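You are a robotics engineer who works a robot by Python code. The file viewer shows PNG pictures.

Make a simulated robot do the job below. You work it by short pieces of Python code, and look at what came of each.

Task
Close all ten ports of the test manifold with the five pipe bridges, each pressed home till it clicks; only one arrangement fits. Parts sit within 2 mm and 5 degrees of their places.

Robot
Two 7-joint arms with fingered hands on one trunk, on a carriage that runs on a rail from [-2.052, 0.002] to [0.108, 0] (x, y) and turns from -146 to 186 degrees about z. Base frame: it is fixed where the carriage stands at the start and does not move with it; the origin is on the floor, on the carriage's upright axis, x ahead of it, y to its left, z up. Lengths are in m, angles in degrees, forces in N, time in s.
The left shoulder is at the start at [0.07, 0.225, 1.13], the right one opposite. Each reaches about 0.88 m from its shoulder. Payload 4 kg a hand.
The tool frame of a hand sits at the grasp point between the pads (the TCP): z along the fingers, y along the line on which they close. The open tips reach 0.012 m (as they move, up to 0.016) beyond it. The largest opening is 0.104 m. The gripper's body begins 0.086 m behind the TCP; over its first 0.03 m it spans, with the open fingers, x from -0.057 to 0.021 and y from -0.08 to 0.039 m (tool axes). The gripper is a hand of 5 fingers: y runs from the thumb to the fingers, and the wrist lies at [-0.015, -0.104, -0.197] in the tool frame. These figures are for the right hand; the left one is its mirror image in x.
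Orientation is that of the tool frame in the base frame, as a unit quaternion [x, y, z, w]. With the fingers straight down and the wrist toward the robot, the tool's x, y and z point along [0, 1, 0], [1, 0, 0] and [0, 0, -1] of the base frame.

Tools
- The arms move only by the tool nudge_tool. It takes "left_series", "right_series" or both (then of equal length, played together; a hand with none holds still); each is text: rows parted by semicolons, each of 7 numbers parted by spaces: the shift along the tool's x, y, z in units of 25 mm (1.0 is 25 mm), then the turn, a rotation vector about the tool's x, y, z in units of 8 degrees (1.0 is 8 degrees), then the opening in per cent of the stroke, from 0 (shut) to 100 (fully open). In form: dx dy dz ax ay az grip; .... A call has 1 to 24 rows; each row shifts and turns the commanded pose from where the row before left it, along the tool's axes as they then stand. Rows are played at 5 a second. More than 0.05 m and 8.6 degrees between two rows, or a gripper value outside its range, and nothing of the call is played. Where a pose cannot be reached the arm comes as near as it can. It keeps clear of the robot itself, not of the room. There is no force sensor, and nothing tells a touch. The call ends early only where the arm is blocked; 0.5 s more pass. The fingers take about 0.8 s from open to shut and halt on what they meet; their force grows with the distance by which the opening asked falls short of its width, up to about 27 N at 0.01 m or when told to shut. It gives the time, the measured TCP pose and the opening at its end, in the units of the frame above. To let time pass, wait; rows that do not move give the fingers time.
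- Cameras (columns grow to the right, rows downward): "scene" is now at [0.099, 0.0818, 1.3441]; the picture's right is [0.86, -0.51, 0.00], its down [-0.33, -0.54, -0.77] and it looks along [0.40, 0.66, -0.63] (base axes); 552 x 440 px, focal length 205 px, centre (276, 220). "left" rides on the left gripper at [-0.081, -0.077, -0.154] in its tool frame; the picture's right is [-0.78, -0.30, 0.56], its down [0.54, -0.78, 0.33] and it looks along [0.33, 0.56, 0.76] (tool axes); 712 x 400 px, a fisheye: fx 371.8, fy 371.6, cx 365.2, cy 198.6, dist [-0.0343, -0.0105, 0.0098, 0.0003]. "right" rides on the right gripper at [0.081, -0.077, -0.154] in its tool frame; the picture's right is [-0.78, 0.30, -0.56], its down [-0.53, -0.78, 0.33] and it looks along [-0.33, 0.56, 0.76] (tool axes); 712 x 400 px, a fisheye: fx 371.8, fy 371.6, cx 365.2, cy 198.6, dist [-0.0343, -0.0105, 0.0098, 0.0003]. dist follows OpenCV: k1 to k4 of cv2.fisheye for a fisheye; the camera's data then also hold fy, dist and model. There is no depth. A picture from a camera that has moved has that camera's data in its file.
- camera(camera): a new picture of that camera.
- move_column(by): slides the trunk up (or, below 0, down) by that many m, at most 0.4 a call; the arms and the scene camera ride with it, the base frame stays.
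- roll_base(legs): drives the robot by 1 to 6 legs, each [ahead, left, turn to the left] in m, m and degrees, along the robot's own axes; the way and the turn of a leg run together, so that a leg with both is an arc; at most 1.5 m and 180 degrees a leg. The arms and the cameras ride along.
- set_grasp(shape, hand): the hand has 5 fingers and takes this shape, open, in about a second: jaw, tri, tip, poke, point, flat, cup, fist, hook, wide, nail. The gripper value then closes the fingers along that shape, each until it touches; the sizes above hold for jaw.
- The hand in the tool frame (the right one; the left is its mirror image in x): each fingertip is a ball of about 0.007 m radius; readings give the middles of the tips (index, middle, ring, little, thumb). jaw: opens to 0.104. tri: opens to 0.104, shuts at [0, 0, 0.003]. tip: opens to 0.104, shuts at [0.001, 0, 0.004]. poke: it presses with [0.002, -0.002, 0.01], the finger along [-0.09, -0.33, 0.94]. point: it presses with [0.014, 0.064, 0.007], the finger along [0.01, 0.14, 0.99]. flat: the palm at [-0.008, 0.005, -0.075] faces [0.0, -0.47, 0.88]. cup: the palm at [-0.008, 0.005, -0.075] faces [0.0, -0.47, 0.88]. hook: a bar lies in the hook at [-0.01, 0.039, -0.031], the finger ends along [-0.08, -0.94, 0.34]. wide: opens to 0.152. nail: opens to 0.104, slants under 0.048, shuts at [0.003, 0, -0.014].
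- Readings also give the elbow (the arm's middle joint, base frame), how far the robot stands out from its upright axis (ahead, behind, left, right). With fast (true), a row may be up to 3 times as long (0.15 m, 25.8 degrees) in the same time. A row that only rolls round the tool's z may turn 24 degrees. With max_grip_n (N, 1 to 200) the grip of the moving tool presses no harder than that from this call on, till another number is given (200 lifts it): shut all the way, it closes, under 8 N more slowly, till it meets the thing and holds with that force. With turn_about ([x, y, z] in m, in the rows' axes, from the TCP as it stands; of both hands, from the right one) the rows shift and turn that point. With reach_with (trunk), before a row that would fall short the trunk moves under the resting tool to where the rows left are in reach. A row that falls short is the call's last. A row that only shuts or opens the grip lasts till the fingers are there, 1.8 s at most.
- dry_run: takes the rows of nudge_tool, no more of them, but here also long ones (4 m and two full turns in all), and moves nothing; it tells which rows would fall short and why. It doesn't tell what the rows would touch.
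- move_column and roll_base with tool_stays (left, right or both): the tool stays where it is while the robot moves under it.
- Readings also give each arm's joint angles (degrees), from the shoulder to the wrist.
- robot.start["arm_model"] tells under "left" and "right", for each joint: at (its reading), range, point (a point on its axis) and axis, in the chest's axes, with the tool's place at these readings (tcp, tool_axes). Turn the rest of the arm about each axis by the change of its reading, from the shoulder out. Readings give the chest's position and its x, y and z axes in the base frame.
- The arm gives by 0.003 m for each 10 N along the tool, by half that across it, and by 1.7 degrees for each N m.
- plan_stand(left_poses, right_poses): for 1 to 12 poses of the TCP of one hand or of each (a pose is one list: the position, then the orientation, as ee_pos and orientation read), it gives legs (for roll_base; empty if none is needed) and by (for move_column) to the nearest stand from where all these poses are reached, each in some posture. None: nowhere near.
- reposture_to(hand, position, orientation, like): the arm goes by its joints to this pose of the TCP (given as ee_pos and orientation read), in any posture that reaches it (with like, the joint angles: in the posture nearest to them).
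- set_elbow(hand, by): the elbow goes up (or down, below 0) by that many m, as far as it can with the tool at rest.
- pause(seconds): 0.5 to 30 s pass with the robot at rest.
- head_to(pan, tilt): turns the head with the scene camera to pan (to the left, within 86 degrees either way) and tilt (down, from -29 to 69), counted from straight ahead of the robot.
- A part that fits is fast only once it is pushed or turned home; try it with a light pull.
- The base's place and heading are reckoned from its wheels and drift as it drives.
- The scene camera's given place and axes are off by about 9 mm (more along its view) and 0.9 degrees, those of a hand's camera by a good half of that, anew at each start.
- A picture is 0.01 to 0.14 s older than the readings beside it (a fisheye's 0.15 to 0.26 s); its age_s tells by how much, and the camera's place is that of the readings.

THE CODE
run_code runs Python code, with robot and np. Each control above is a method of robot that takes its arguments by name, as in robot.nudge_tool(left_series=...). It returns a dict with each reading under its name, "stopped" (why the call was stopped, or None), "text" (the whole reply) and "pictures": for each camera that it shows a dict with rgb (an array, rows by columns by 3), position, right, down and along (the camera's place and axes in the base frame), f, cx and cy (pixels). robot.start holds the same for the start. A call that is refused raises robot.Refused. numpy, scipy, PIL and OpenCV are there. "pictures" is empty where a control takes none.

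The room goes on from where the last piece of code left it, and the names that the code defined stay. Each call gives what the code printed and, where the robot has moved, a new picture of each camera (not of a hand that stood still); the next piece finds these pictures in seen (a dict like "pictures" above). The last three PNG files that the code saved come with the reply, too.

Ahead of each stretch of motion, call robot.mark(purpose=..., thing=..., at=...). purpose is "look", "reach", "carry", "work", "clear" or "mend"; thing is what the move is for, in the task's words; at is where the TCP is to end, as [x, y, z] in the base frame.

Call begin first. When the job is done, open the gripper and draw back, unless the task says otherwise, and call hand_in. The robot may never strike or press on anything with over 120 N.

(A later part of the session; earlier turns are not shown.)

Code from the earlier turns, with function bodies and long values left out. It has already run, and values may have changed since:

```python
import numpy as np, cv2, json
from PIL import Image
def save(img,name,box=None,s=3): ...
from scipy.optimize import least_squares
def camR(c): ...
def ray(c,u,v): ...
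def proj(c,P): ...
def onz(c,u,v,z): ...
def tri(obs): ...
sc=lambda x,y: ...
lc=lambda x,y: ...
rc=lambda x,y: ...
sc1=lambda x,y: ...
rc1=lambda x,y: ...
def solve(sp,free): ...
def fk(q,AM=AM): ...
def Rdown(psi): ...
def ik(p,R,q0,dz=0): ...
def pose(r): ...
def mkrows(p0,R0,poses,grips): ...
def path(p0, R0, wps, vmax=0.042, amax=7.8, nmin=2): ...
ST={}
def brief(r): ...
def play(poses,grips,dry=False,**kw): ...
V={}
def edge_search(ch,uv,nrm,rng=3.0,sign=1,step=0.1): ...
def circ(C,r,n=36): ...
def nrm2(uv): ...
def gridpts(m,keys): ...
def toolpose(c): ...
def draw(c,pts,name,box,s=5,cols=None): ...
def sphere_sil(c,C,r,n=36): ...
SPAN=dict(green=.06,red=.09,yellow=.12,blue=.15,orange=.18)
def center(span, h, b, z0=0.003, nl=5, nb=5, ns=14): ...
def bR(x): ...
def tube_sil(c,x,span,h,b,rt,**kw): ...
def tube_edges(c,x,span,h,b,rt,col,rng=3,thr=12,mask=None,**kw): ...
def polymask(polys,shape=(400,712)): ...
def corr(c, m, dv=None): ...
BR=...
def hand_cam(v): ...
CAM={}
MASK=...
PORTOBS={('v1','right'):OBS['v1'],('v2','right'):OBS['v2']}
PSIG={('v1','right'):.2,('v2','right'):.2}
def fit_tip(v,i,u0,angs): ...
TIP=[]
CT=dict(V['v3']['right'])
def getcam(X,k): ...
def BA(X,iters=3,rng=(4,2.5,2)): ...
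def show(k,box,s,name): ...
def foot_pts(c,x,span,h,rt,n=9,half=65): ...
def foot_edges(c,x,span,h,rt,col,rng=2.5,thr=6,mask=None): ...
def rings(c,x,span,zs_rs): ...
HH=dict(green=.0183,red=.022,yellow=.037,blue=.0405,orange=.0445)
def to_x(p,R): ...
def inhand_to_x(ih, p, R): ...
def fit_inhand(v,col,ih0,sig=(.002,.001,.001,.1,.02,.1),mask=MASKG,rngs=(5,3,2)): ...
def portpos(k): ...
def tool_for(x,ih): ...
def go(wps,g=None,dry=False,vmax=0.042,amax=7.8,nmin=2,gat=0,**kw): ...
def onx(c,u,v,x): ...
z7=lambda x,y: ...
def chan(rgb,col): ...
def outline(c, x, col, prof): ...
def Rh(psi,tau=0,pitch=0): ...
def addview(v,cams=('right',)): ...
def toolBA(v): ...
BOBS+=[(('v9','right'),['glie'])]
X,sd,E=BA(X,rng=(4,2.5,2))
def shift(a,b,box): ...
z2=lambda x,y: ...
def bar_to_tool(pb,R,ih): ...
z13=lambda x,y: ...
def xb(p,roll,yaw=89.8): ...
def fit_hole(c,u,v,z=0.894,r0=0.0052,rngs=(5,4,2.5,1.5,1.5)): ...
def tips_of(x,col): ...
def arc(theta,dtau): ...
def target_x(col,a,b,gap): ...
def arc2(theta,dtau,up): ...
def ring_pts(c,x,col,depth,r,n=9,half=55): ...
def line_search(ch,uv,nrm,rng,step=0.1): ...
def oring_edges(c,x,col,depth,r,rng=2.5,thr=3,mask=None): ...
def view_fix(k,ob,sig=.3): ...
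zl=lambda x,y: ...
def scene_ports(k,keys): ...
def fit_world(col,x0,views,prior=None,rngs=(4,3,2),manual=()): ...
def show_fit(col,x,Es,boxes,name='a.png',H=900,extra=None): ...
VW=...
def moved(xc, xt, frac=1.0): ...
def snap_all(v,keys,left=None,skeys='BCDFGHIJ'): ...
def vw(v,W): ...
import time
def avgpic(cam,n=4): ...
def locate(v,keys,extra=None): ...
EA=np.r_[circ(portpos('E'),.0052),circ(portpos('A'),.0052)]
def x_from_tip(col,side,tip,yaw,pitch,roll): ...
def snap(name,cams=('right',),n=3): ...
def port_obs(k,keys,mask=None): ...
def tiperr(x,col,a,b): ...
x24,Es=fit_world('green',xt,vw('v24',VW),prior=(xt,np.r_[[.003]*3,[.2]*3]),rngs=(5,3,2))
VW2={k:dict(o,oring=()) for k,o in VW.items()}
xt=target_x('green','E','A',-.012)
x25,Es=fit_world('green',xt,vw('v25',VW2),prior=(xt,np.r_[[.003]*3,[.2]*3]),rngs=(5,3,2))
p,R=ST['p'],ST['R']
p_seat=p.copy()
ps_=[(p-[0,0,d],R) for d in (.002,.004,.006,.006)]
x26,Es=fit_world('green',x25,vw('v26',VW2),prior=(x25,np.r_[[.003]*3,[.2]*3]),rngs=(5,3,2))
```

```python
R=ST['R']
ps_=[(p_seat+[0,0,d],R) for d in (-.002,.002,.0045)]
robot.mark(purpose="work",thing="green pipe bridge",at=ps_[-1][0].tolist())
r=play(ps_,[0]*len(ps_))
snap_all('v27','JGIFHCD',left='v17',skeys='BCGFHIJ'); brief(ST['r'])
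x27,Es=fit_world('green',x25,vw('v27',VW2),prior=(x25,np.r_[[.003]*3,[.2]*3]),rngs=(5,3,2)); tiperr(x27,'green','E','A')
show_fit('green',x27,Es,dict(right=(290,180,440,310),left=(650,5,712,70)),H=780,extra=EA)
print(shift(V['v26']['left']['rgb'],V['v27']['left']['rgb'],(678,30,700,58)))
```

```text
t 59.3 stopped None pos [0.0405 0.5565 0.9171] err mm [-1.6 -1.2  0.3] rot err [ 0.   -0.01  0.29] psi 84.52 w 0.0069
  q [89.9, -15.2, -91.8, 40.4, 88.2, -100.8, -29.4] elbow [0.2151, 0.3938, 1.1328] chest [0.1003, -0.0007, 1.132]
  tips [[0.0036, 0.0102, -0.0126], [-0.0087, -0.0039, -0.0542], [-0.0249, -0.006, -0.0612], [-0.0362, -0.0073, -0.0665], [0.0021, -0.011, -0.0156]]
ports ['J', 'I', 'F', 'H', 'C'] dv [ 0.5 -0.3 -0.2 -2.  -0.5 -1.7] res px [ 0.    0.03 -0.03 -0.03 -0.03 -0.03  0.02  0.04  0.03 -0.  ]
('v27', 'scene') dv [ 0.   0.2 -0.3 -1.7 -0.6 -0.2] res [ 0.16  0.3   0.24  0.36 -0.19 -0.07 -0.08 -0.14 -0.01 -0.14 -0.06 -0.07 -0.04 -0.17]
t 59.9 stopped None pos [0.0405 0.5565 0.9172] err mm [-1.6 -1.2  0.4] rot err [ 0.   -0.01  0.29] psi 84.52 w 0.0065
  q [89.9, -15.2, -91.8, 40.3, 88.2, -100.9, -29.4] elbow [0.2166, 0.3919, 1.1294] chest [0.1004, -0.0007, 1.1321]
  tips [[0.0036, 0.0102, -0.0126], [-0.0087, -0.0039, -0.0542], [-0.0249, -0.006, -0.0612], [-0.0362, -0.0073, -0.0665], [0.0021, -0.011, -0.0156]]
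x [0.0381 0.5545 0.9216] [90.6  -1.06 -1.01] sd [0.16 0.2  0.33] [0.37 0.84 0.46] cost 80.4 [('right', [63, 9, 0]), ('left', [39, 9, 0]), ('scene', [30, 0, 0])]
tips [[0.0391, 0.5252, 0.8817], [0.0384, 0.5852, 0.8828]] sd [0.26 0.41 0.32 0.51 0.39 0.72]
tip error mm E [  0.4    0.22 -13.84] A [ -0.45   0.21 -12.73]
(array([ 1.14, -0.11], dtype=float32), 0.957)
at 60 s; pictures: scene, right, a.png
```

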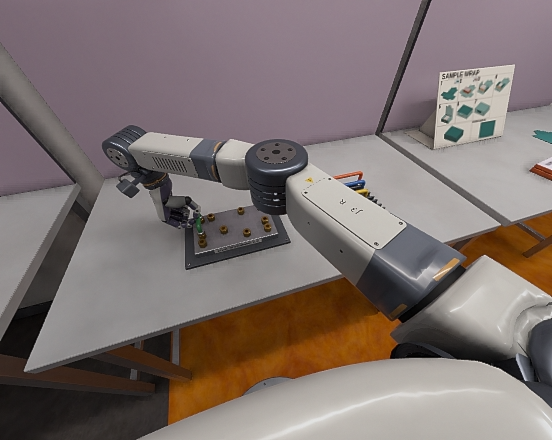

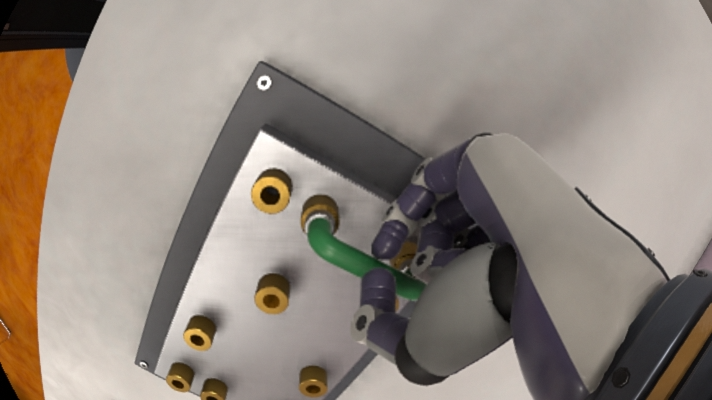

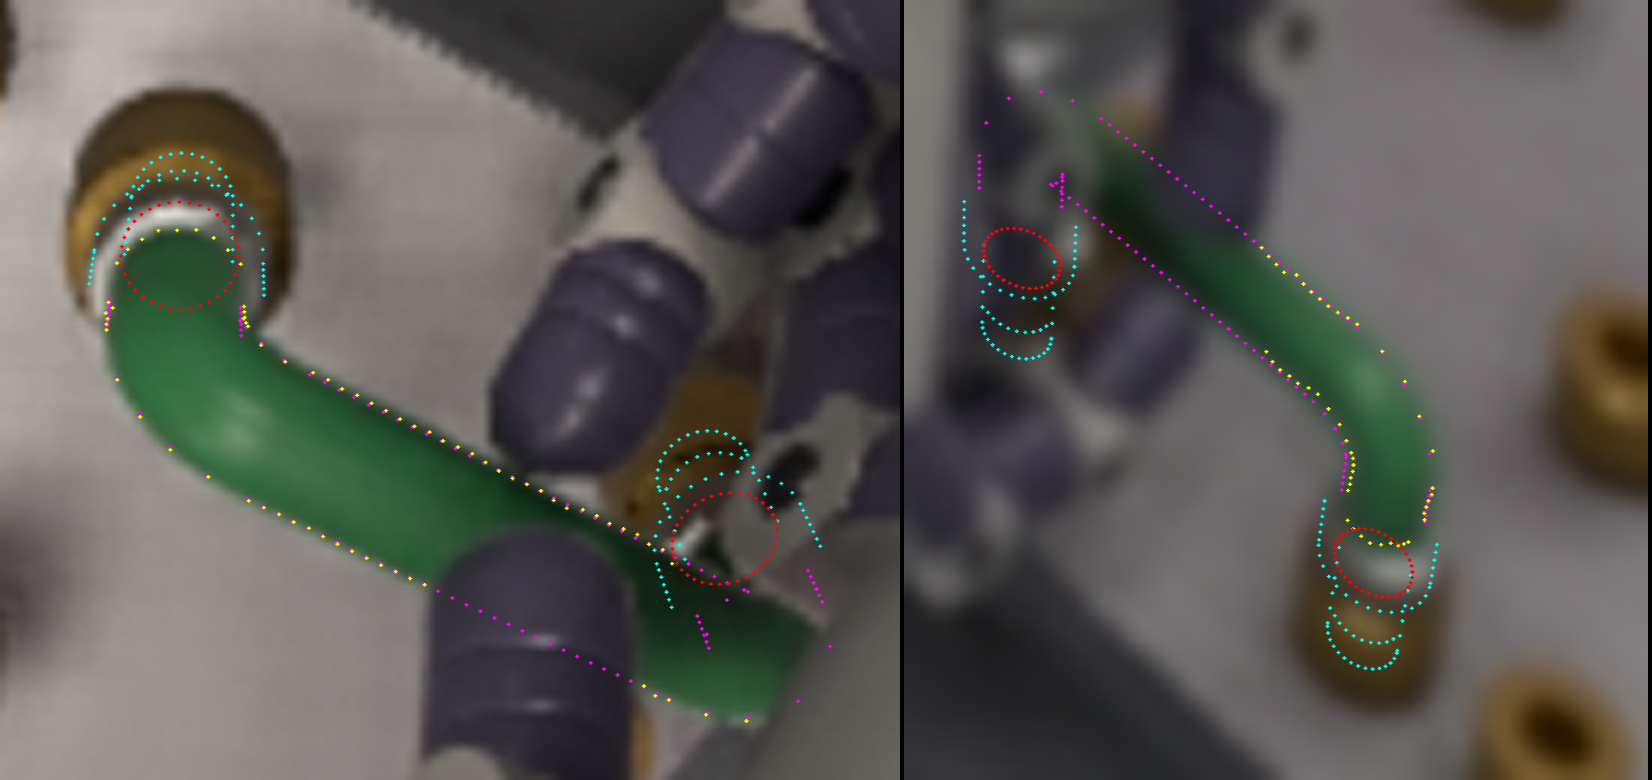

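```python
def left_fix(v,ref='v17'):
    a,b=V[ref]['left']['rgb'],V[v]['left']['rgb']; c=getcam(X,(ref,'left'))
    s1=shift(a,b,(692,56,711,82));s2=shift(a,b,(688,108,712,132)); print(v,'left shift',s1,s2)
    P=np.array([portpos('H'),onz(c,699,120,0.856)]);uv=proj(c,P)+np.array([s1[0],s2[0]])
    k=(v,'left');d0=X['dv',(ref,'left')]
    s=least_squares(lambda d:np.r_[(proj(corr(CAM[k],X['m_left'],d),P)-uv).ravel()/.1,(d-d0)/np.r_[[.001]*3,[.002]*3]],d0,x_scale=1e-3);X['dv',k]=s.x
for v in ['v24','v25','v26','v27']:
    left_fix(v); x_,Es=fit_world('green',x25 if v!='v24' else x24,vw(v,VW2),prior=(x25,np.r_[[.01]*3,.01,.01,.02]),rngs=(3,2)); tiperr(x_,'green','E','A')
Image.fromarray(np.hstack([cv2.resize(V[v]['left']['rgb'][25:80,675:712],None,fx=11,fy=11,interpolation=cv2.INTER_CUBIC) for v in ('v24','v25','v26','v27')])).save('a.png')
```

```text
v24 left shift (array([-0.11,  0.12], dtype=float32), 0.981) (array([-0.12,  0.06], dtype=float32), 0.993)
x [0.0393 0.5551 0.9308] [90.26  0.31  0.36] sd [0.13 0.11 0.26] [0.22 0.43 0.39] cost 74.1 [('right', [62, 9, 0]), ('left', [44, 9, 0]), ('scene', [24, 0, 0])]
tips [[0.0392, 0.5249, 0.8917], [0.0389, 0.5849, 0.8913]] sd [0.24 0.22 0.24 0.35 0.22 0.42]
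tip error mm E [ 0.51 -0.09 -3.9 ] A [ 0.02 -0.09 -4.23]
v25 left shift (array([-0.29, -0.02], dtype=float32), 0.967) (array([-0.23, -0.12], dtype=float32), 0.987)
x [0.0384 0.555  0.921 ] [89.86  0.25 -1.29] sd [0.14 0.12 0.29] [0.24 0.47 0.4 ] cost 72.5 [('right', [59, 9, 0]), ('left', [37, 9, 0]), ('scene', [27, 0, 0])]
tips [[0.0392, 0.5248, 0.8818], [0.0393, 0.5848, 0.8815]] sd [0.23 0.24 0.27 0.37 0.24 0.47]
tip error mm E [  0.52  -0.19 -13.74] A [  0.46  -0.19 -14.01]
v26 left shift (array([-0.8 ,  0.04], dtype=float32), 0.993) (array([-0.76, -0.2 ], dtype=float32), 0.995)
x [0.0383 0.5547 0.9212] [89.97 -0.06 -1.39] sd [0.13 0.12 0.26] [0.23 0.45 0.36] cost 54.2 [('right', [60, 9, 0]), ('left', [37, 9, 0]), ('scene', [26, 0, 0])]
tips [[0.0392, 0.5248, 0.8819], [0.0392, 0.5848, 0.8819]] sd [0.22 0.23 0.22 0.35 0.23 0.45]
tip error mm E [  0.55  -0.23 -13.7 ] A [  0.37  -0.23 -13.64]
v27 left shift (array([0.11, 0.06], dtype=float32), 0.98) (array([0.2 , 0.02], dtype=float32), 0.992)
x [0.0383 0.5548 0.9211] [89.9   0.25 -1.5 ] sd [0.13 0.12 0.27] [0.22 0.45 0.41] cost 76.3 [('right', [62, 9, 0]), ('left', [39, 9, 0]), ('scene', [31, 0, 0])]
tips [[0.0393, 0.5246, 0.8819], [0.0394, 0.5846, 0.8817]] sd [0.24 0.23 0.26 0.35 0.23 0.43]
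tip error mm E [  0.61  -0.39 -13.64] A [  0.51  -0.39 -13.91]
at 60 s; pictures: a.png
```

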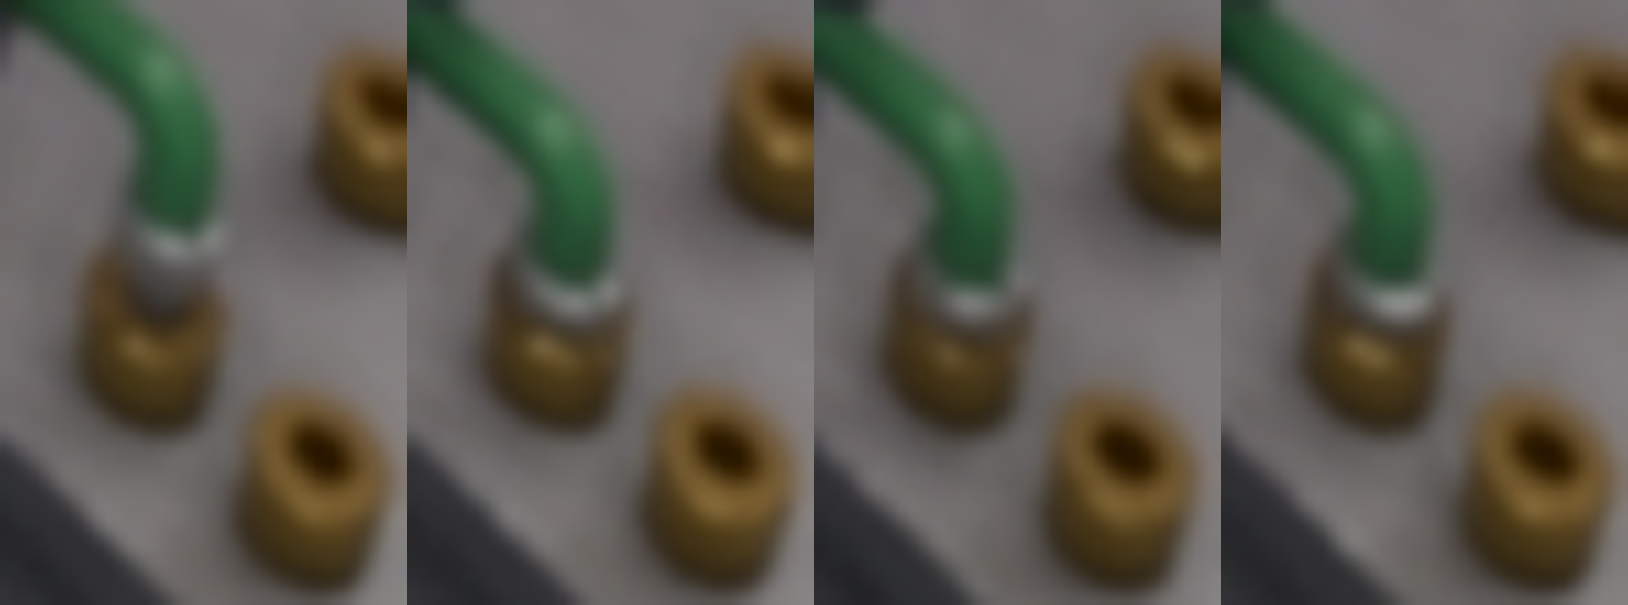

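```python
XG=x25.copy()
R=ST['R']; p=p_seat+[0,0,0.001]
pe=p-R[:,2]*0.03+[0.01,0,0.045]
robot.mark(purpose="clear",thing="green pipe bridge",at=[0.22,0.50,1.02])
r=play([(p,R),(p,R),(p,R)],[26,26,26])
r=go([(p-R[:,2]*0.022+[0,0,0.006],R),(p-R[:,2]*0.025+[0.025,0,0.05],Rh(80,32)),([0.22,0.50,1.02],Rh(40,0))],vmax=0.04)
snap('v28',('right','scene','left'));addview('v28',('right','scene','left'))
save(V['v28']['left']['rgb'],'a.png',(640,0,712,85),10)
save(V['v28']['right']['rgb'],'b.png',(200,40,400,200),7)
```

```text
t 61.0 stopped None pos [0.0426 0.5561 0.9137] err mm [ 0.5 -1.6  0.4] rot err [ 0.   -0.01  0.29] psi 84.52 w 0.0269
  q [89.5, -15.1, -91.9, 40.4, 88.0, -100.6, -29.4] elbow [0.2171, 0.3949, 1.1285] chest [0.1008, -0.0011, 1.1321]
  tips [[0.0018, 0.0211, -0.0131], [-0.0087, -0.0041, -0.0481], [-0.0254, -0.0073, -0.0572], [-0.0365, -0.0082, -0.064], [0.0017, -0.0212, -0.0157]]
t 63.8 stopped None pos [0.2211 0.4998 1.0198] err mm [ 1.1 -0.2 -0.2] rot err [ 0.   -0.   -0.01] psi 39.99 w 0.0269
  q [90.6, 52.1, -74.7, 119.2, 80.6, -70.7, 29.2] elbow [0.5812, 0.2959, 1.14] chest [0.101, -0.0001, 1.1315]
  tips [[0.0018, 0.0211, -0.0131], [-0.0087, -0.0041, -0.0481], [-0.0254, -0.0071, -0.0554], [-0.0368, -0.0087, -0.0616], [0.0017, -0.0212, -0.0157]]
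at 64 s; pictures: scene, right, a.png, b.png
```

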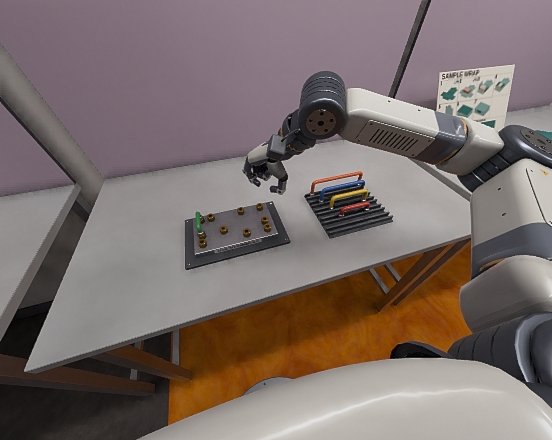

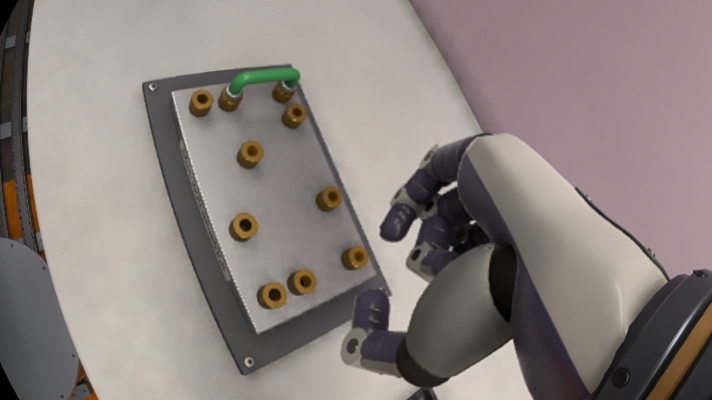

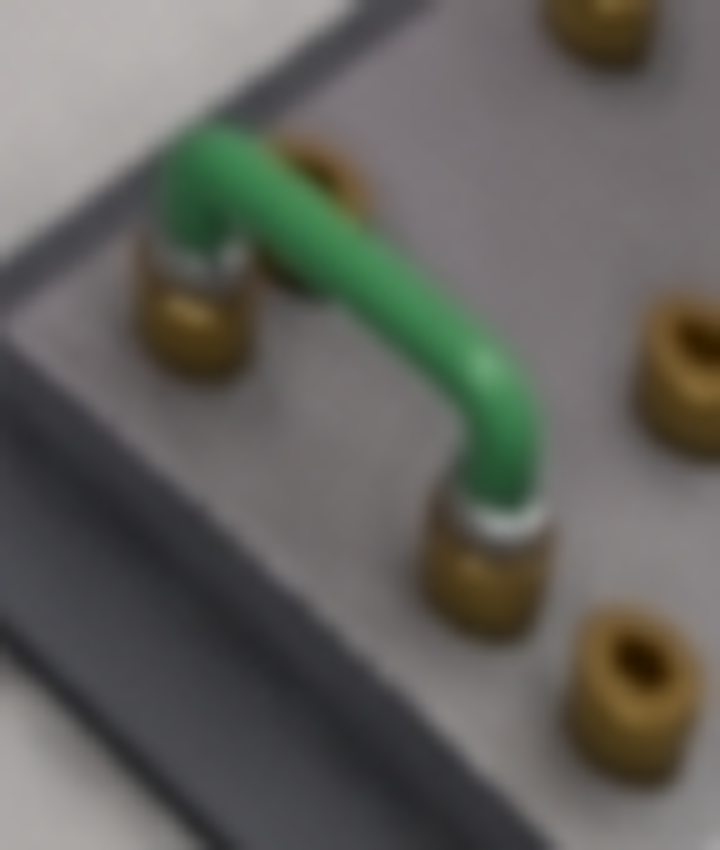

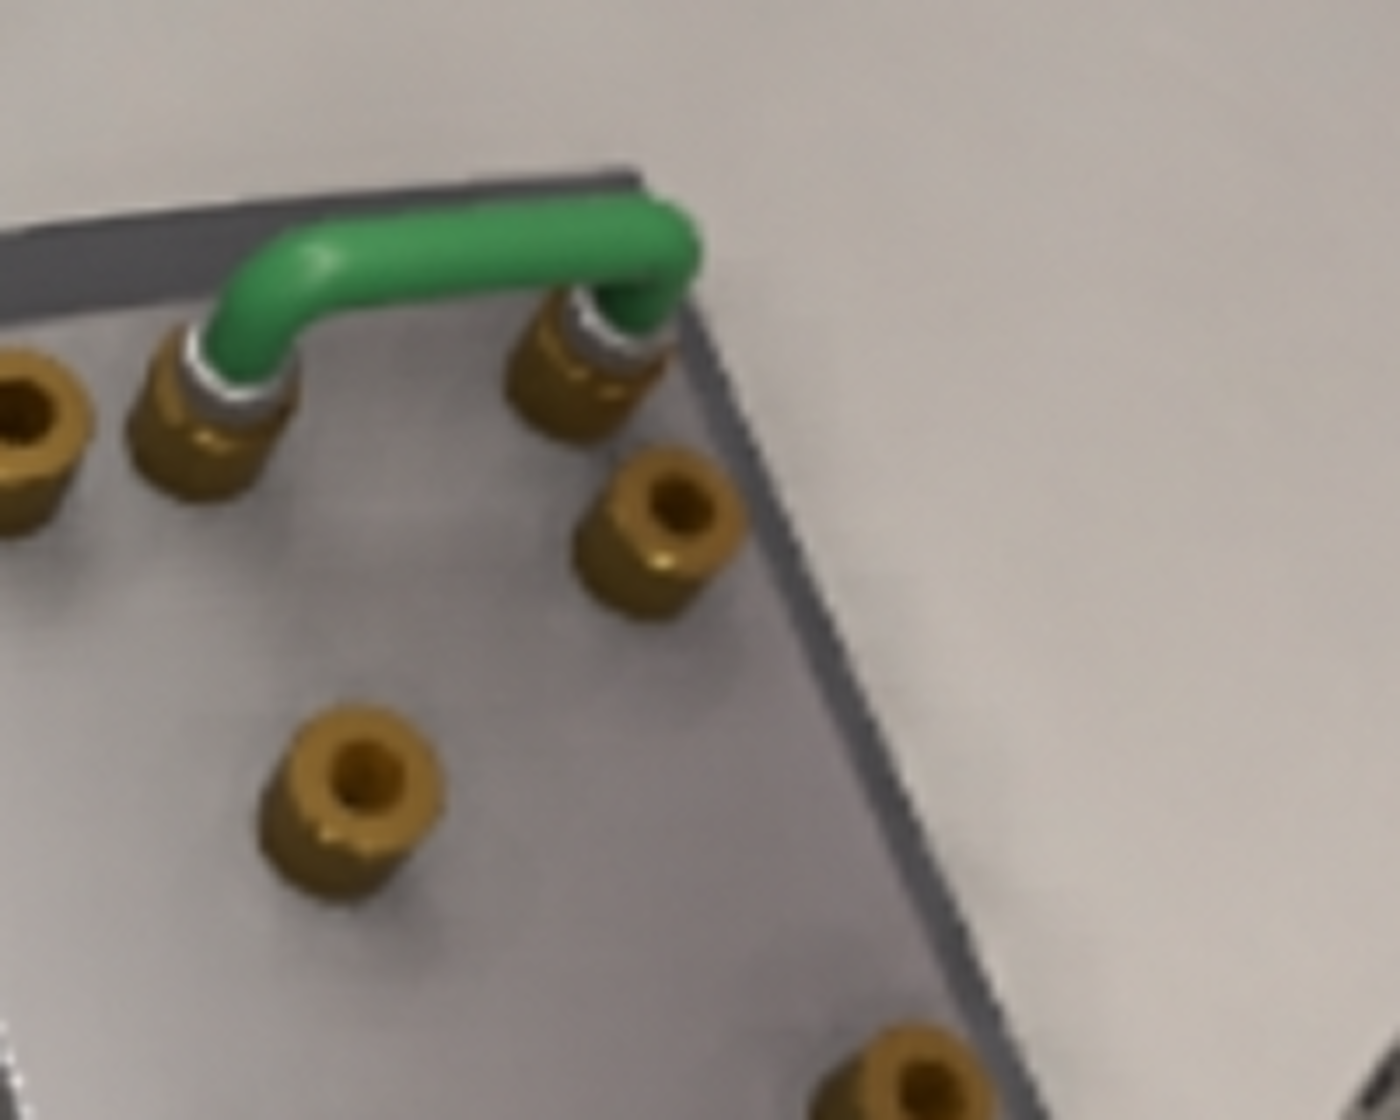

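```python
TAU=-20
def ih_nom(dx=0,z=-0.0005,tau=TAU): return np.array([dx,-0.0005,z,0,0,np.radians(tau)])
def rack_x(col): 
    x=X['b',col].copy(); x[4]=0; x[5]=0; return x
pg,Rg=tool_for(rack_x('red'),ih_nom()); print(pg,Rg)
robot.mark(purpose="reach",thing="red pipe bridge",at=pg.tolist())
r=robot.set_grasp(shape='tri',hand='right'); ST['g']=100
r=go([([0.43,0.48,0.985],Rh(10,-15)),(pg+[0,0,.032],Rg)],g=21,max_grip_n=10)
snap('v29',('right','scene'));addview('v29',('right','scene')); brief(ST['r'])
def show(k,box,s,name,cols=('red','yellow','blue','orange')):
    c=getcam(X,k); return draw(c,[tube_sil(c,X['b',col],SPAN[col],HH[col],*X['shape'])[0] for col in cols],name,box,s)
_=show(('v29','right'),(200,90,520,400),4,'a.png')
```

```text
[0.4987 0.49   0.8964] [[-1.      0.0019  0.0007]
 [ 0.002   0.9397  0.342 ]
 [ 0.      0.342  -0.9397]]
t 67.6 stopped None pos [0.4982 0.4885 0.9287] err mm [-0.5 -1.5  0.3] rot err [-0.08  0.36  0.06] psi -0.05 w 0.0214
  q [71.9, 97.7, -83.6, 129.2, 37.1, -37.1, 60.1] elbow [0.6662, 0.0467, 1.1392] chest [0.1018, -0.0003, 1.1285]
  tips [[0.0089, 0.0176, 0.0046], [-0.0093, 0.0181, 0.0035], [-0.0254, -0.0071, -0.0554], [-0.0356, -0.0082, -0.062], [0.0002, -0.0181, 0.0033]]
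t 68.1 stopped None pos [0.4982 0.4885 0.9287] err mm [-0.5 -1.5  0.3] rot err [-0.08  0.23  0.15] psi 0.04 w 0.0214
  q [71.9, 97.7, -83.6, 129.2, 37.1, -37.2, 60.1] elbow [0.6655, 0.0483, 1.1376] chest [0.1019, -0.0003, 1.1285]
  tips [[0.0089, 0.0176, 0.0046], [-0.0093, 0.0181, 0.0035], [-0.0254, -0.0071, -0.0554], [-0.0356, -0.0082, -0.062], [0.0002, -0.0181, 0.0033]]
at 68 s; pictures: scene, right, a.png
```

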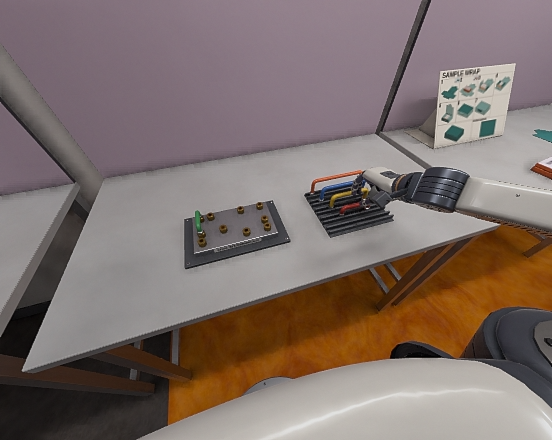

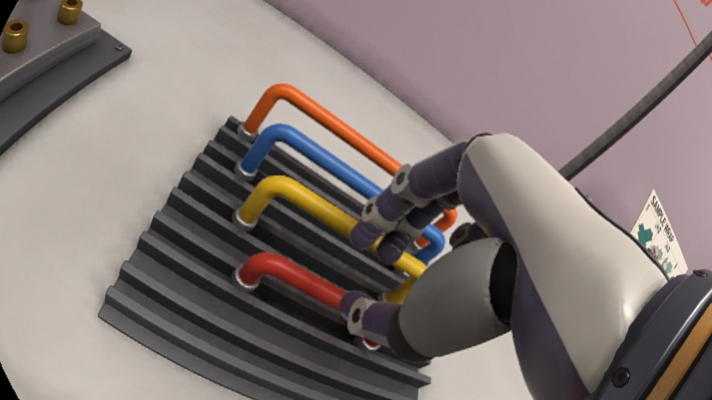

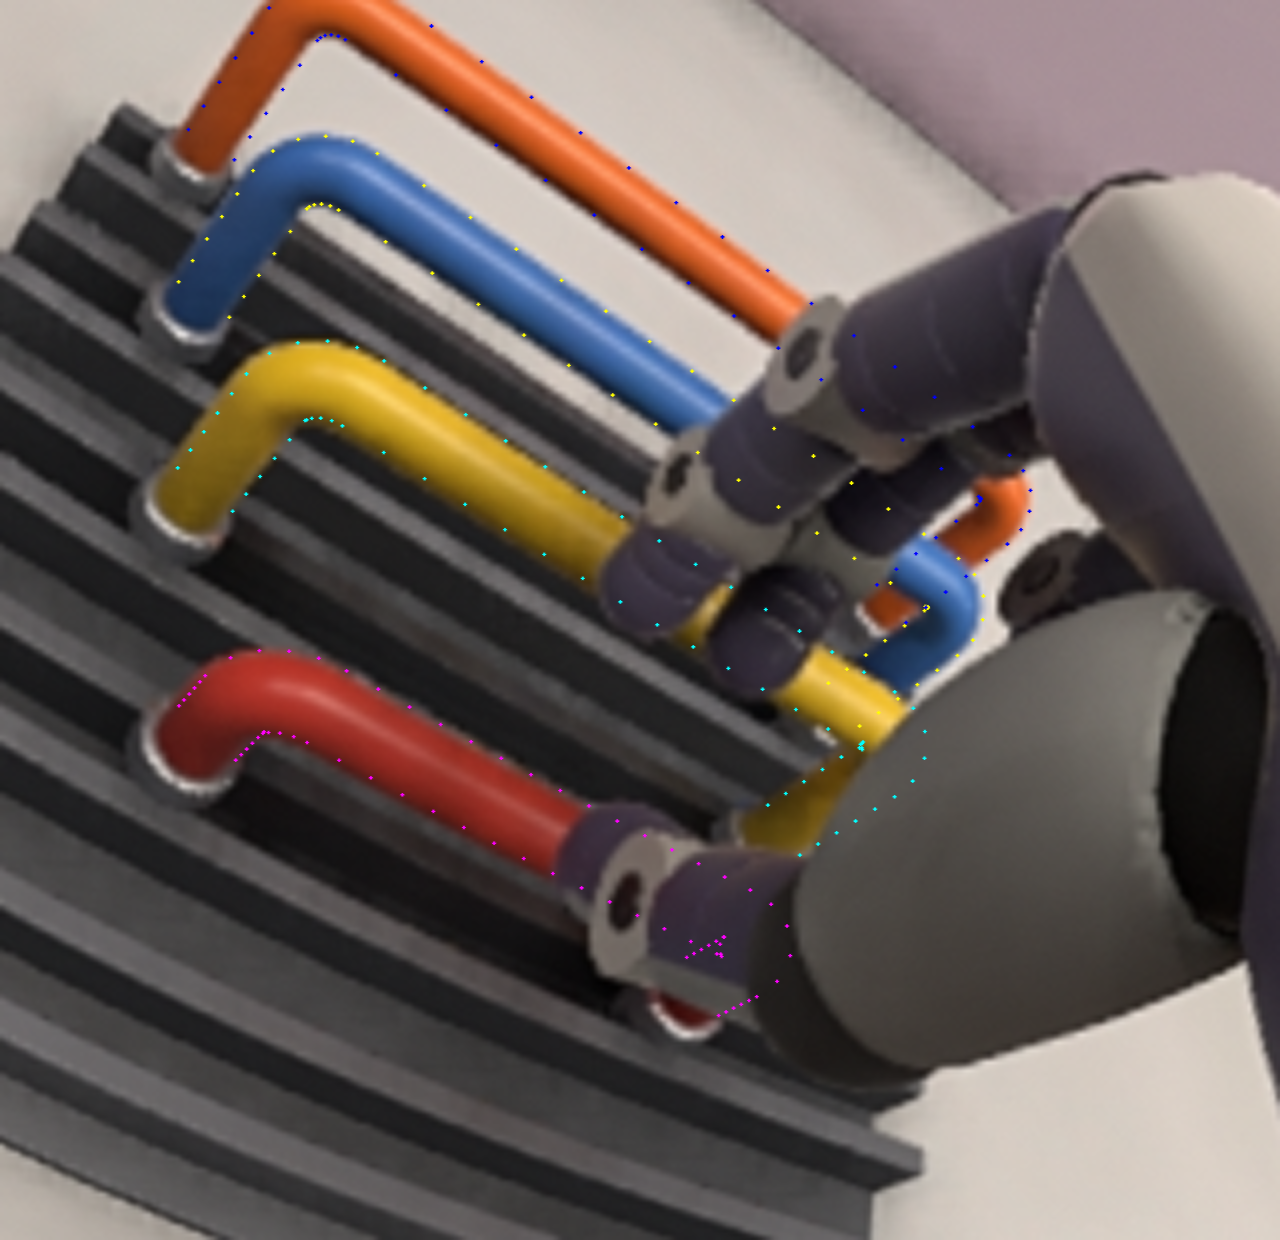

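```python
MASK['v29','right']=polymask([[(337,305),(345,289),(372,290),(400,300),(415,272),(440,248),(500,232),(712,232),(712,400),(520,400),(512,325),(480,342),(420,365),(388,350),(382,344),(346,335)],
  [(348,232),(360,205),(392,180),(405,162),(470,135),(500,130),(520,240),(450,252),(448,228),(456,212),(440,215),(424,226),(420,240),(408,246),(398,262),(384,265),(376,250),(355,250)]])
locate('v28','JGIFHCDB'); PORTOBS['v29','right']=port_obs(('v29','right'),'GD')
print(PORTOBS['v29','right'])
use=[('v0','right'),('v0','left'),('v0','scene'),('v1','right'),('v1','left'),('v2','right'),('v2','scene'),('v3','right'),('v4','right'),('v6','right'),('v7','right'),('v7','scene'),('v8','right'),('v9','right'),('v14','right'),('v23','right'),('v28','right'),('v29','right')]
BOBS+=[(('v29','right'),['red','yellow','blue','orange'])]
CO=['red','yellow','blue','orange']
def BA2(X,iters=3,rng=(3,2.5,2),freespan=False):
    Z={k:X[k] for k in X if k[0]!='dv' or k[1] in use}; Z['hh']=np.array([HH[c] for c in CO]); Z['sp']=np.array([SPAN[c] for c in CO])
    keys=list(Z);sz=[len(Z[k]) for k in keys];un=lambda x:dict(zip(keys,np.split(x,np.cumsum(sz)[:-1])))
    hh=lambda Y,col:Y['hh'][CO.index(col)] if col in CO else HH['green']
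    sp=lambda Y,col:Y['sp'][CO.index(col)] if col in CO else .06
    for it in range(iters):
        E=[]
        for k,cols in BOBS:
            c=getcam(Z,k)
            for col in cols:
                rg=rng[it] if k[1]!='scene' else 2
                e1=tube_edges(c,Z['b',col],sp(Z,col),hh(Z,col),*Z['shape'],col,rng=rg,thr=6,mask=MASK.get(k))
                e2=foot_edges(c,Z['b',col],sp(Z,col),hh(Z,col),Z['shape'][1],col,rng=rg+.5,thr=6,mask=MASK.get(k)) if k[0] in('v29','v7','v8','v9','v4','v3') and k[1]=='right' else None
                E.append((k,col,e1,e2))
        def f(x):
            Y=un(x);cs={k:getcam(Y,k) for k in use};o=[]
            for k,ob in PORTOBS.items():
                if k in use and ob: o.append((proj(cs[k],gridpts(Y['man'],list(ob)))-np.array(list(ob.values()))).ravel()/PSIG.get(k,.4))
            for k,col,e1,e2 in E:
                e=np.sum((tube_sil(cs[k],Y['b',col],sp(Y,col),hh(Y,col),*Y['shape'])[0]-e1[0])*e1[1],1)[e1[2]]/.5
                if e2 is not None: e=np.r_[e,np.sum((proj(cs[k],foot_pts(cs[k],Y['b',col],sp(Y,col),hh(Y,col),Y['shape'][1])[0])-e2[0])*e2[1],1)[e2[2]]/.5]
                o.append(np.sign(e)*np.sqrt(2*np.log1p(e*e/2)))
            ct=corr(CT,Y['m_right'])
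            for P,uv in TIP:o.append((proj(ct,P)[0]-uv)/1.2)
            for k in ['right','left']:o.append(Y['m_'+k]/np.r_[[.003]*3,[.006]*3])
            o.append(Y['m_scene']/np.r_[.005,.005,.008,[.01]*3]);o.append(Y['base']/[.003,.003,.006])
            for k in use:o.append(Y['dv',k]/np.r_[[.0007]*3,[.002]*3])
            for col in BR:o.append(Y['b',col][4:]/([.2,.2] if col=='green' else [.003,.05]))
            o.append((Y['sp']-[.09,.12,.15,.18])/(.01 if freespan else 1e-5));o.append((Y['hh']-Z['hh'])/.01)
            return np.concatenate(o)
        s=least_squares(f,np.concatenate([Z[k] for k in keys]),x_scale=1e-3,method='lm',max_nfev=1500);Z=un(s.x);print('cost',round(s.cost,1),len(s.fun))
    return Z,un(np.sqrt(np.diag(np.linalg.inv(s.jac.T@s.jac))))
t0=time.time();Z,sd=BA2(X,iters=2,freespan=True);print(time.time()-t0)
for k in Z:
    if k[0]!='dv' or k[1][0] in('v29','v28','v23','v14'): print(k,(Z[k]*1000).round(1),'+-',(sd[k]*1000).round(1))
```

```text
ports ['J', 'G', 'I', 'F', 'H', 'C', 'D', 'B'] dv [-0.  -0.4  0.2 -2.5 -1.8 -0.8] res px [ 0.    0.09 -0.09 -0.09  0.06  0.02 -0.02 -0.07  0.01 -0.01 -0.02  0.01  0.08 -0.   -0.01  0.06]
{'G': array([16.0154, 26.3285])}
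cost 403.3 2271
cost 380.9 2284
337.41430854797363
m_right [-3.  -3.1  2.2 -7.8  1.2  3.4] +- [0.4 0.4 0.6 1.2 1.  1.2]
m_left [ 0.1 -0.4 -1.3  4.6  1.9  6.8] +- [1.7 1.7 1.2 3.4 3.2 2.4]
m_scene [  8.1   8.6  -2.2  12.9 -14.    4.8] +- [1.8 1.6 1.1 2.6 2.8 1.7]
base [-1.3 -0.5 -1.7] +- [1.2 1.2 2. ]
man [128.  539.4 895.4  -2.2] +- [0.3 0.4 0.6 1.3]
shape [10.6  5.6] +- [0.2 0. ]
('b', 'green') [ 567.6  399.5  888.8 1956.   -77.2  -15. ] +- [0.4 0.4 0.6 3.  6.3 7.7]
('b', 'red') [497.6 489.1 895.6  -3.6   1.5   7.2] +- [ 0.4  0.4  0.6  2.6  2.7 14. ]
('b', 'yellow') [497.9 529.2 911.7  -1.    1.5   9.3] +- [0.3 0.4 0.6 2.1 2.1 7.9]
('b', 'blue') [497.3 569.3 915.6  -1.6   0.5 -32.5] +- [ 0.4  0.4  0.6  2.8  2.3 13.5]
('b', 'orange') [497.5 609.5 919.9  -2.    0.1 -46.8] +- [ 0.4  0.5  0.7  3.2  2.3 13.4]
('b', 'glie') [ 594.3  401.3  853.1 2359.6  -42.  1814.1] +- [ 0.4  0.4  0.7  3.   5.9 14.7]
('dv', ('v14', 'right')) [ 1.4 -0.5 -0.2 -0.2 -0.4  1.5] +- [0.4 0.3 0.4 2.  1.9 1.3]
('dv', ('v23', 'right')) [-0.2  0.6 -0.1 -0.6 -0.9  0.3] +- [0.4 0.4 0.4 1.7 1.6 1.1]
('dv', ('v28', 'right')) [-0.3 -0.3 -0.  -0.8 -0.1 -0. ] +- [0.4 0.4 0.4 1.7 1.6 1.2]
('dv', ('v29', 'right')) [ 0.   0.3 -0.5 -0.4 -0.6  0.5] +- [0.4 0.5 0.4 1.8 1.4 1.4]
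hh [21.9 37.7 40.2 44.3] +- [0.4 0.3 0.4 0.4]
sp [ 90.2 120.5 149.3 179.5] +- [0.3 0.2 0.4 0.6]
at 68 s; pictures: none, as the robot has not moved
```

```python
import functools
_center=center
@functools.lru_cache(maxsize=256)
def _cc(span,h,b,z0,nl,nb,ns): return _center(span,h,b,z0,nl,nb,ns)
def center(span,h,b,z0=0.003,nl=5,nb=5,ns=14): return _cc(float(span),float(h),float(b),z0,nl,nb,ns)
for k in Z:
    if k not in('hh','sp'): X[k]=Z[k]
HH.update(green=.018,red=.022,yellow=.0378,blue=.0415,orange=.0455)
p29,R29=toolBA('v29'); OFF=p29-ST['p']; print('offset',OFF)
pg,Rg=tool_for(rack_x('red'),ih_nom()); pc=pg-OFF*[1,1,0.5]; print(pg,pc)
robot.mark(purpose="reach",thing="red pipe bridge",at=pc.tolist())
r=go([(pc,Rg)],vmax=0.012)
snap('v30',('right',));addview('v30'); brief(ST['r'])
MASKT=polymask([[(337,305),(345,289),(372,290),(400,300),(415,272),(440,248),(500,232),(712,232),(712,400),(520,400),(512,325),(480,342),(420,365),(388,350),(382,344),(346,335)],
  [(348,232),(360,205),(392,180),(405,162),(470,135),(500,130),(520,240),(440,250),(412,250),(398,262),(384,265),(376,250),(355,250)]])
ihr,c,img=fit_inhand('v30','red',ih_nom(),sig=(.0015,.0015,.0015,.01,.005,.03),mask=MASKT)
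_=draw(c,img,'a.png',(230,130,480,370),4,cols=[(0,255,255),(255,255,0)])
```

```text
offset [-0.0004 -0.0009 -0.0003]
[0.4976 0.4898 0.8953] [0.498  0.4907 0.8955]
t 69.3 stopped None pos [0.4988 0.4902 0.8942] err mm [ 0.8 -0.5 -1.3] rot err [-0.19  0.25  0.13] psi -0.07 w 0.0214
  q [69.5, 96.0, -88.0, 127.9, 26.4, -34.7, 68.2] elbow [0.6662, 0.0575, 1.135] chest [0.1019, -0.0003, 1.1285]
  tips [[0.0089, 0.0176, 0.0046], [-0.0093, 0.0181, 0.0035], [-0.0254, -0.0071, -0.0554], [-0.0356, -0.0082, -0.062], [0.0002, -0.0181, 0.0033]]
t 69.8 stopped None pos [0.4989 0.4901 0.8944] err mm [ 0.9 -0.6 -1.1] rot err [-0.19  0.23  0.24] psi 0.04 w 0.0214
  q [69.5, 96.0, -88.0, 127.9, 26.5, -34.7, 68.1] elbow [0.6662, 0.0575, 1.135] chest [0.1018, -0.0003, 1.1285]
  tips [[0.0089, 0.0176, 0.0046], [-0.0093, 0.0181, 0.0035], [-0.0254, -0.0071, -0.0554], [-0.0356, -0.0082, -0.062], [0.0002, -0.0181, 0.0033]]
inhand mm [ 0.26 -0.16 -3.06] deg [  0.18   0.05 -17.86] sd [0.19 0.39 0.79] [0.17 0.27 0.61] n 61 9 cost 16.4
at 70 s; pictures: scene, right, a.png
```

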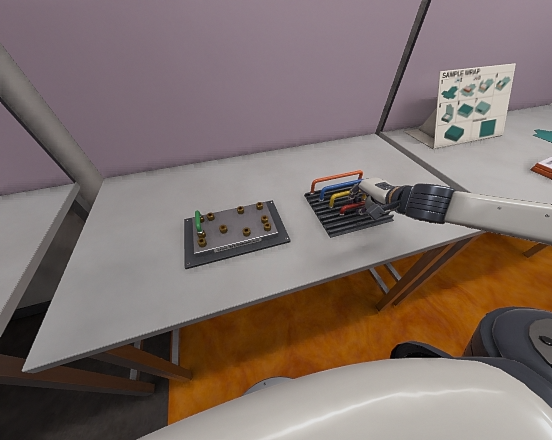

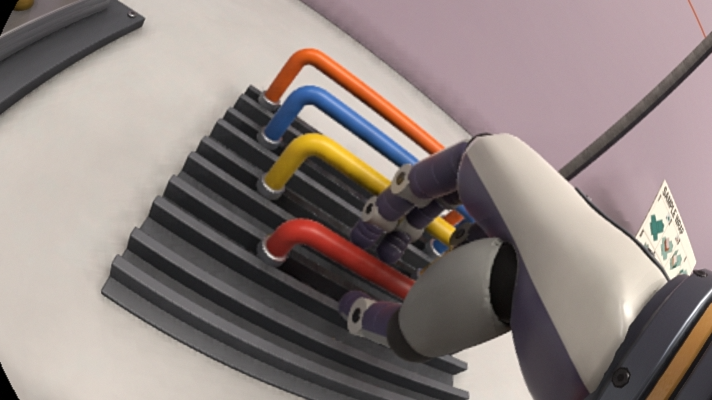

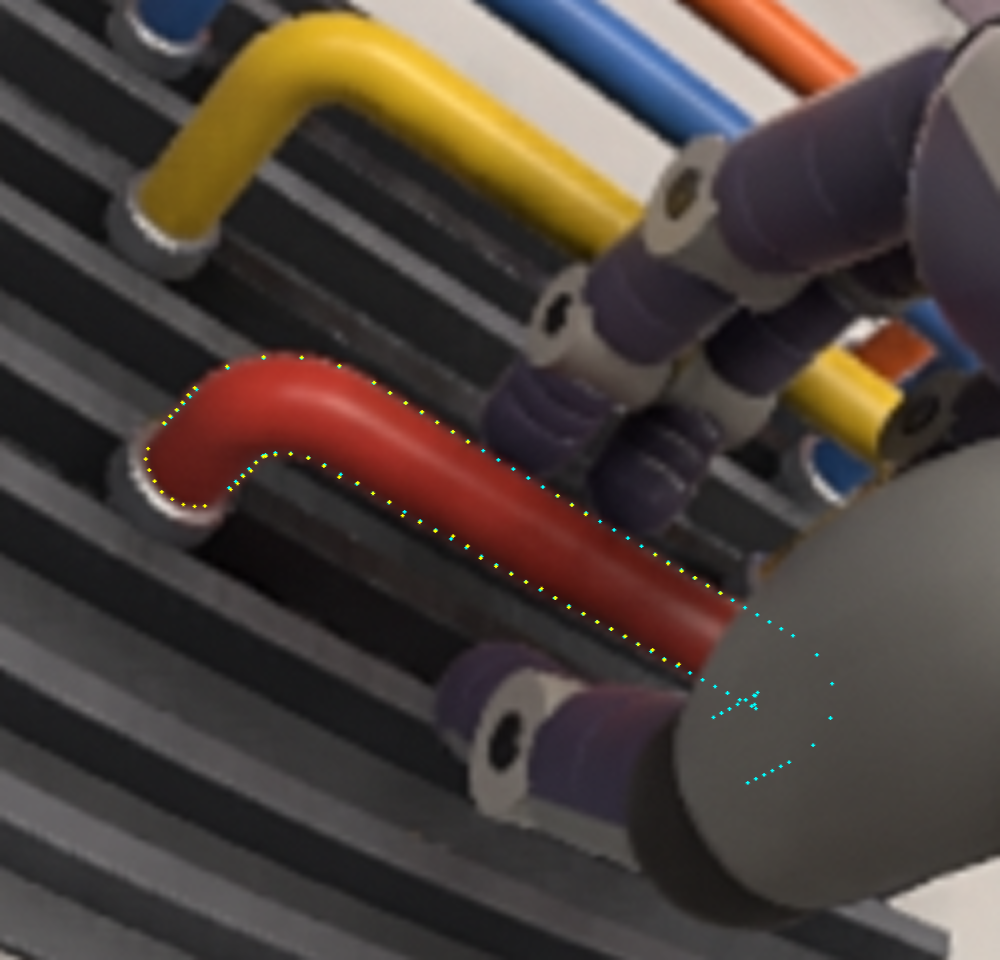

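```python
r=play([(ST['p'],ST['R'])],[0],max_grip_n=7)
snap('v31',('right',));addview('v31'); brief(ST['r'])
MASKC=polymask([[(341,295),(350,279),(375,280),(400,288),(415,268),(440,246),(500,232),(712,232),(712,400),(520,400),(512,325),(480,342),(420,360),(388,345),(346,325)]])
ihr2,c,img=fit_inhand('v31','red',ihr,sig=(.0015,.0015,.0015,.05,.01,.1),mask=MASKC,rngs=(7,5,3,2))
_=draw(c,img,'a.png',(230,170,480,370),5,cols=[(0,255,255),(255,255,0)])
```

```text
t 71.0 stopped None pos [0.4989 0.4902 0.8946] err mm [ 0.9 -0.5 -0.9] rot err [-0.08  0.25  0.13] psi -0.07 w 0.0052
  q [69.6, 96.0, -88.0, 127.9, 26.5, -34.7, 68.1] elbow [0.6662, 0.0575, 1.135] chest [0.1018, -0.0002, 1.1285]
  tips [[0.0088, 0.0095, 0.0043], [-0.009, 0.0073, 0.0045], [-0.0254, -0.0071, -0.0554], [-0.0356, -0.0082, -0.062], [0.0004, -0.0147, 0.0027]]
t 71.5 stopped None pos [0.4989 0.4902 0.8944] err mm [ 0.9 -0.5 -1.1] rot err [-0.19  0.25  0.13] psi -0.07 w 0.0042
  q [69.5, 96.0, -88.0, 127.9, 26.5, -34.7, 68.2] elbow [0.6662, 0.0575, 1.135] chest [0.1019, -0.0002, 1.1285]
  tips [[0.009, 0.0069, 0.0042], [-0.0082, 0.0073, 0.0042], [-0.0256, -0.0068, -0.0585], [-0.0364, -0.0079, -0.0659], [0.0, -0.0109, 0.003]]
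inhand mm [ 0.35 -2.42 -5.39] deg [  1.51  -0.16 -12.58] sd [0.21 0.43 0.85] [0.28 0.49 0.58] n 55 9 cost 14.6
at 71 s; pictures: scene, right, a.png
```

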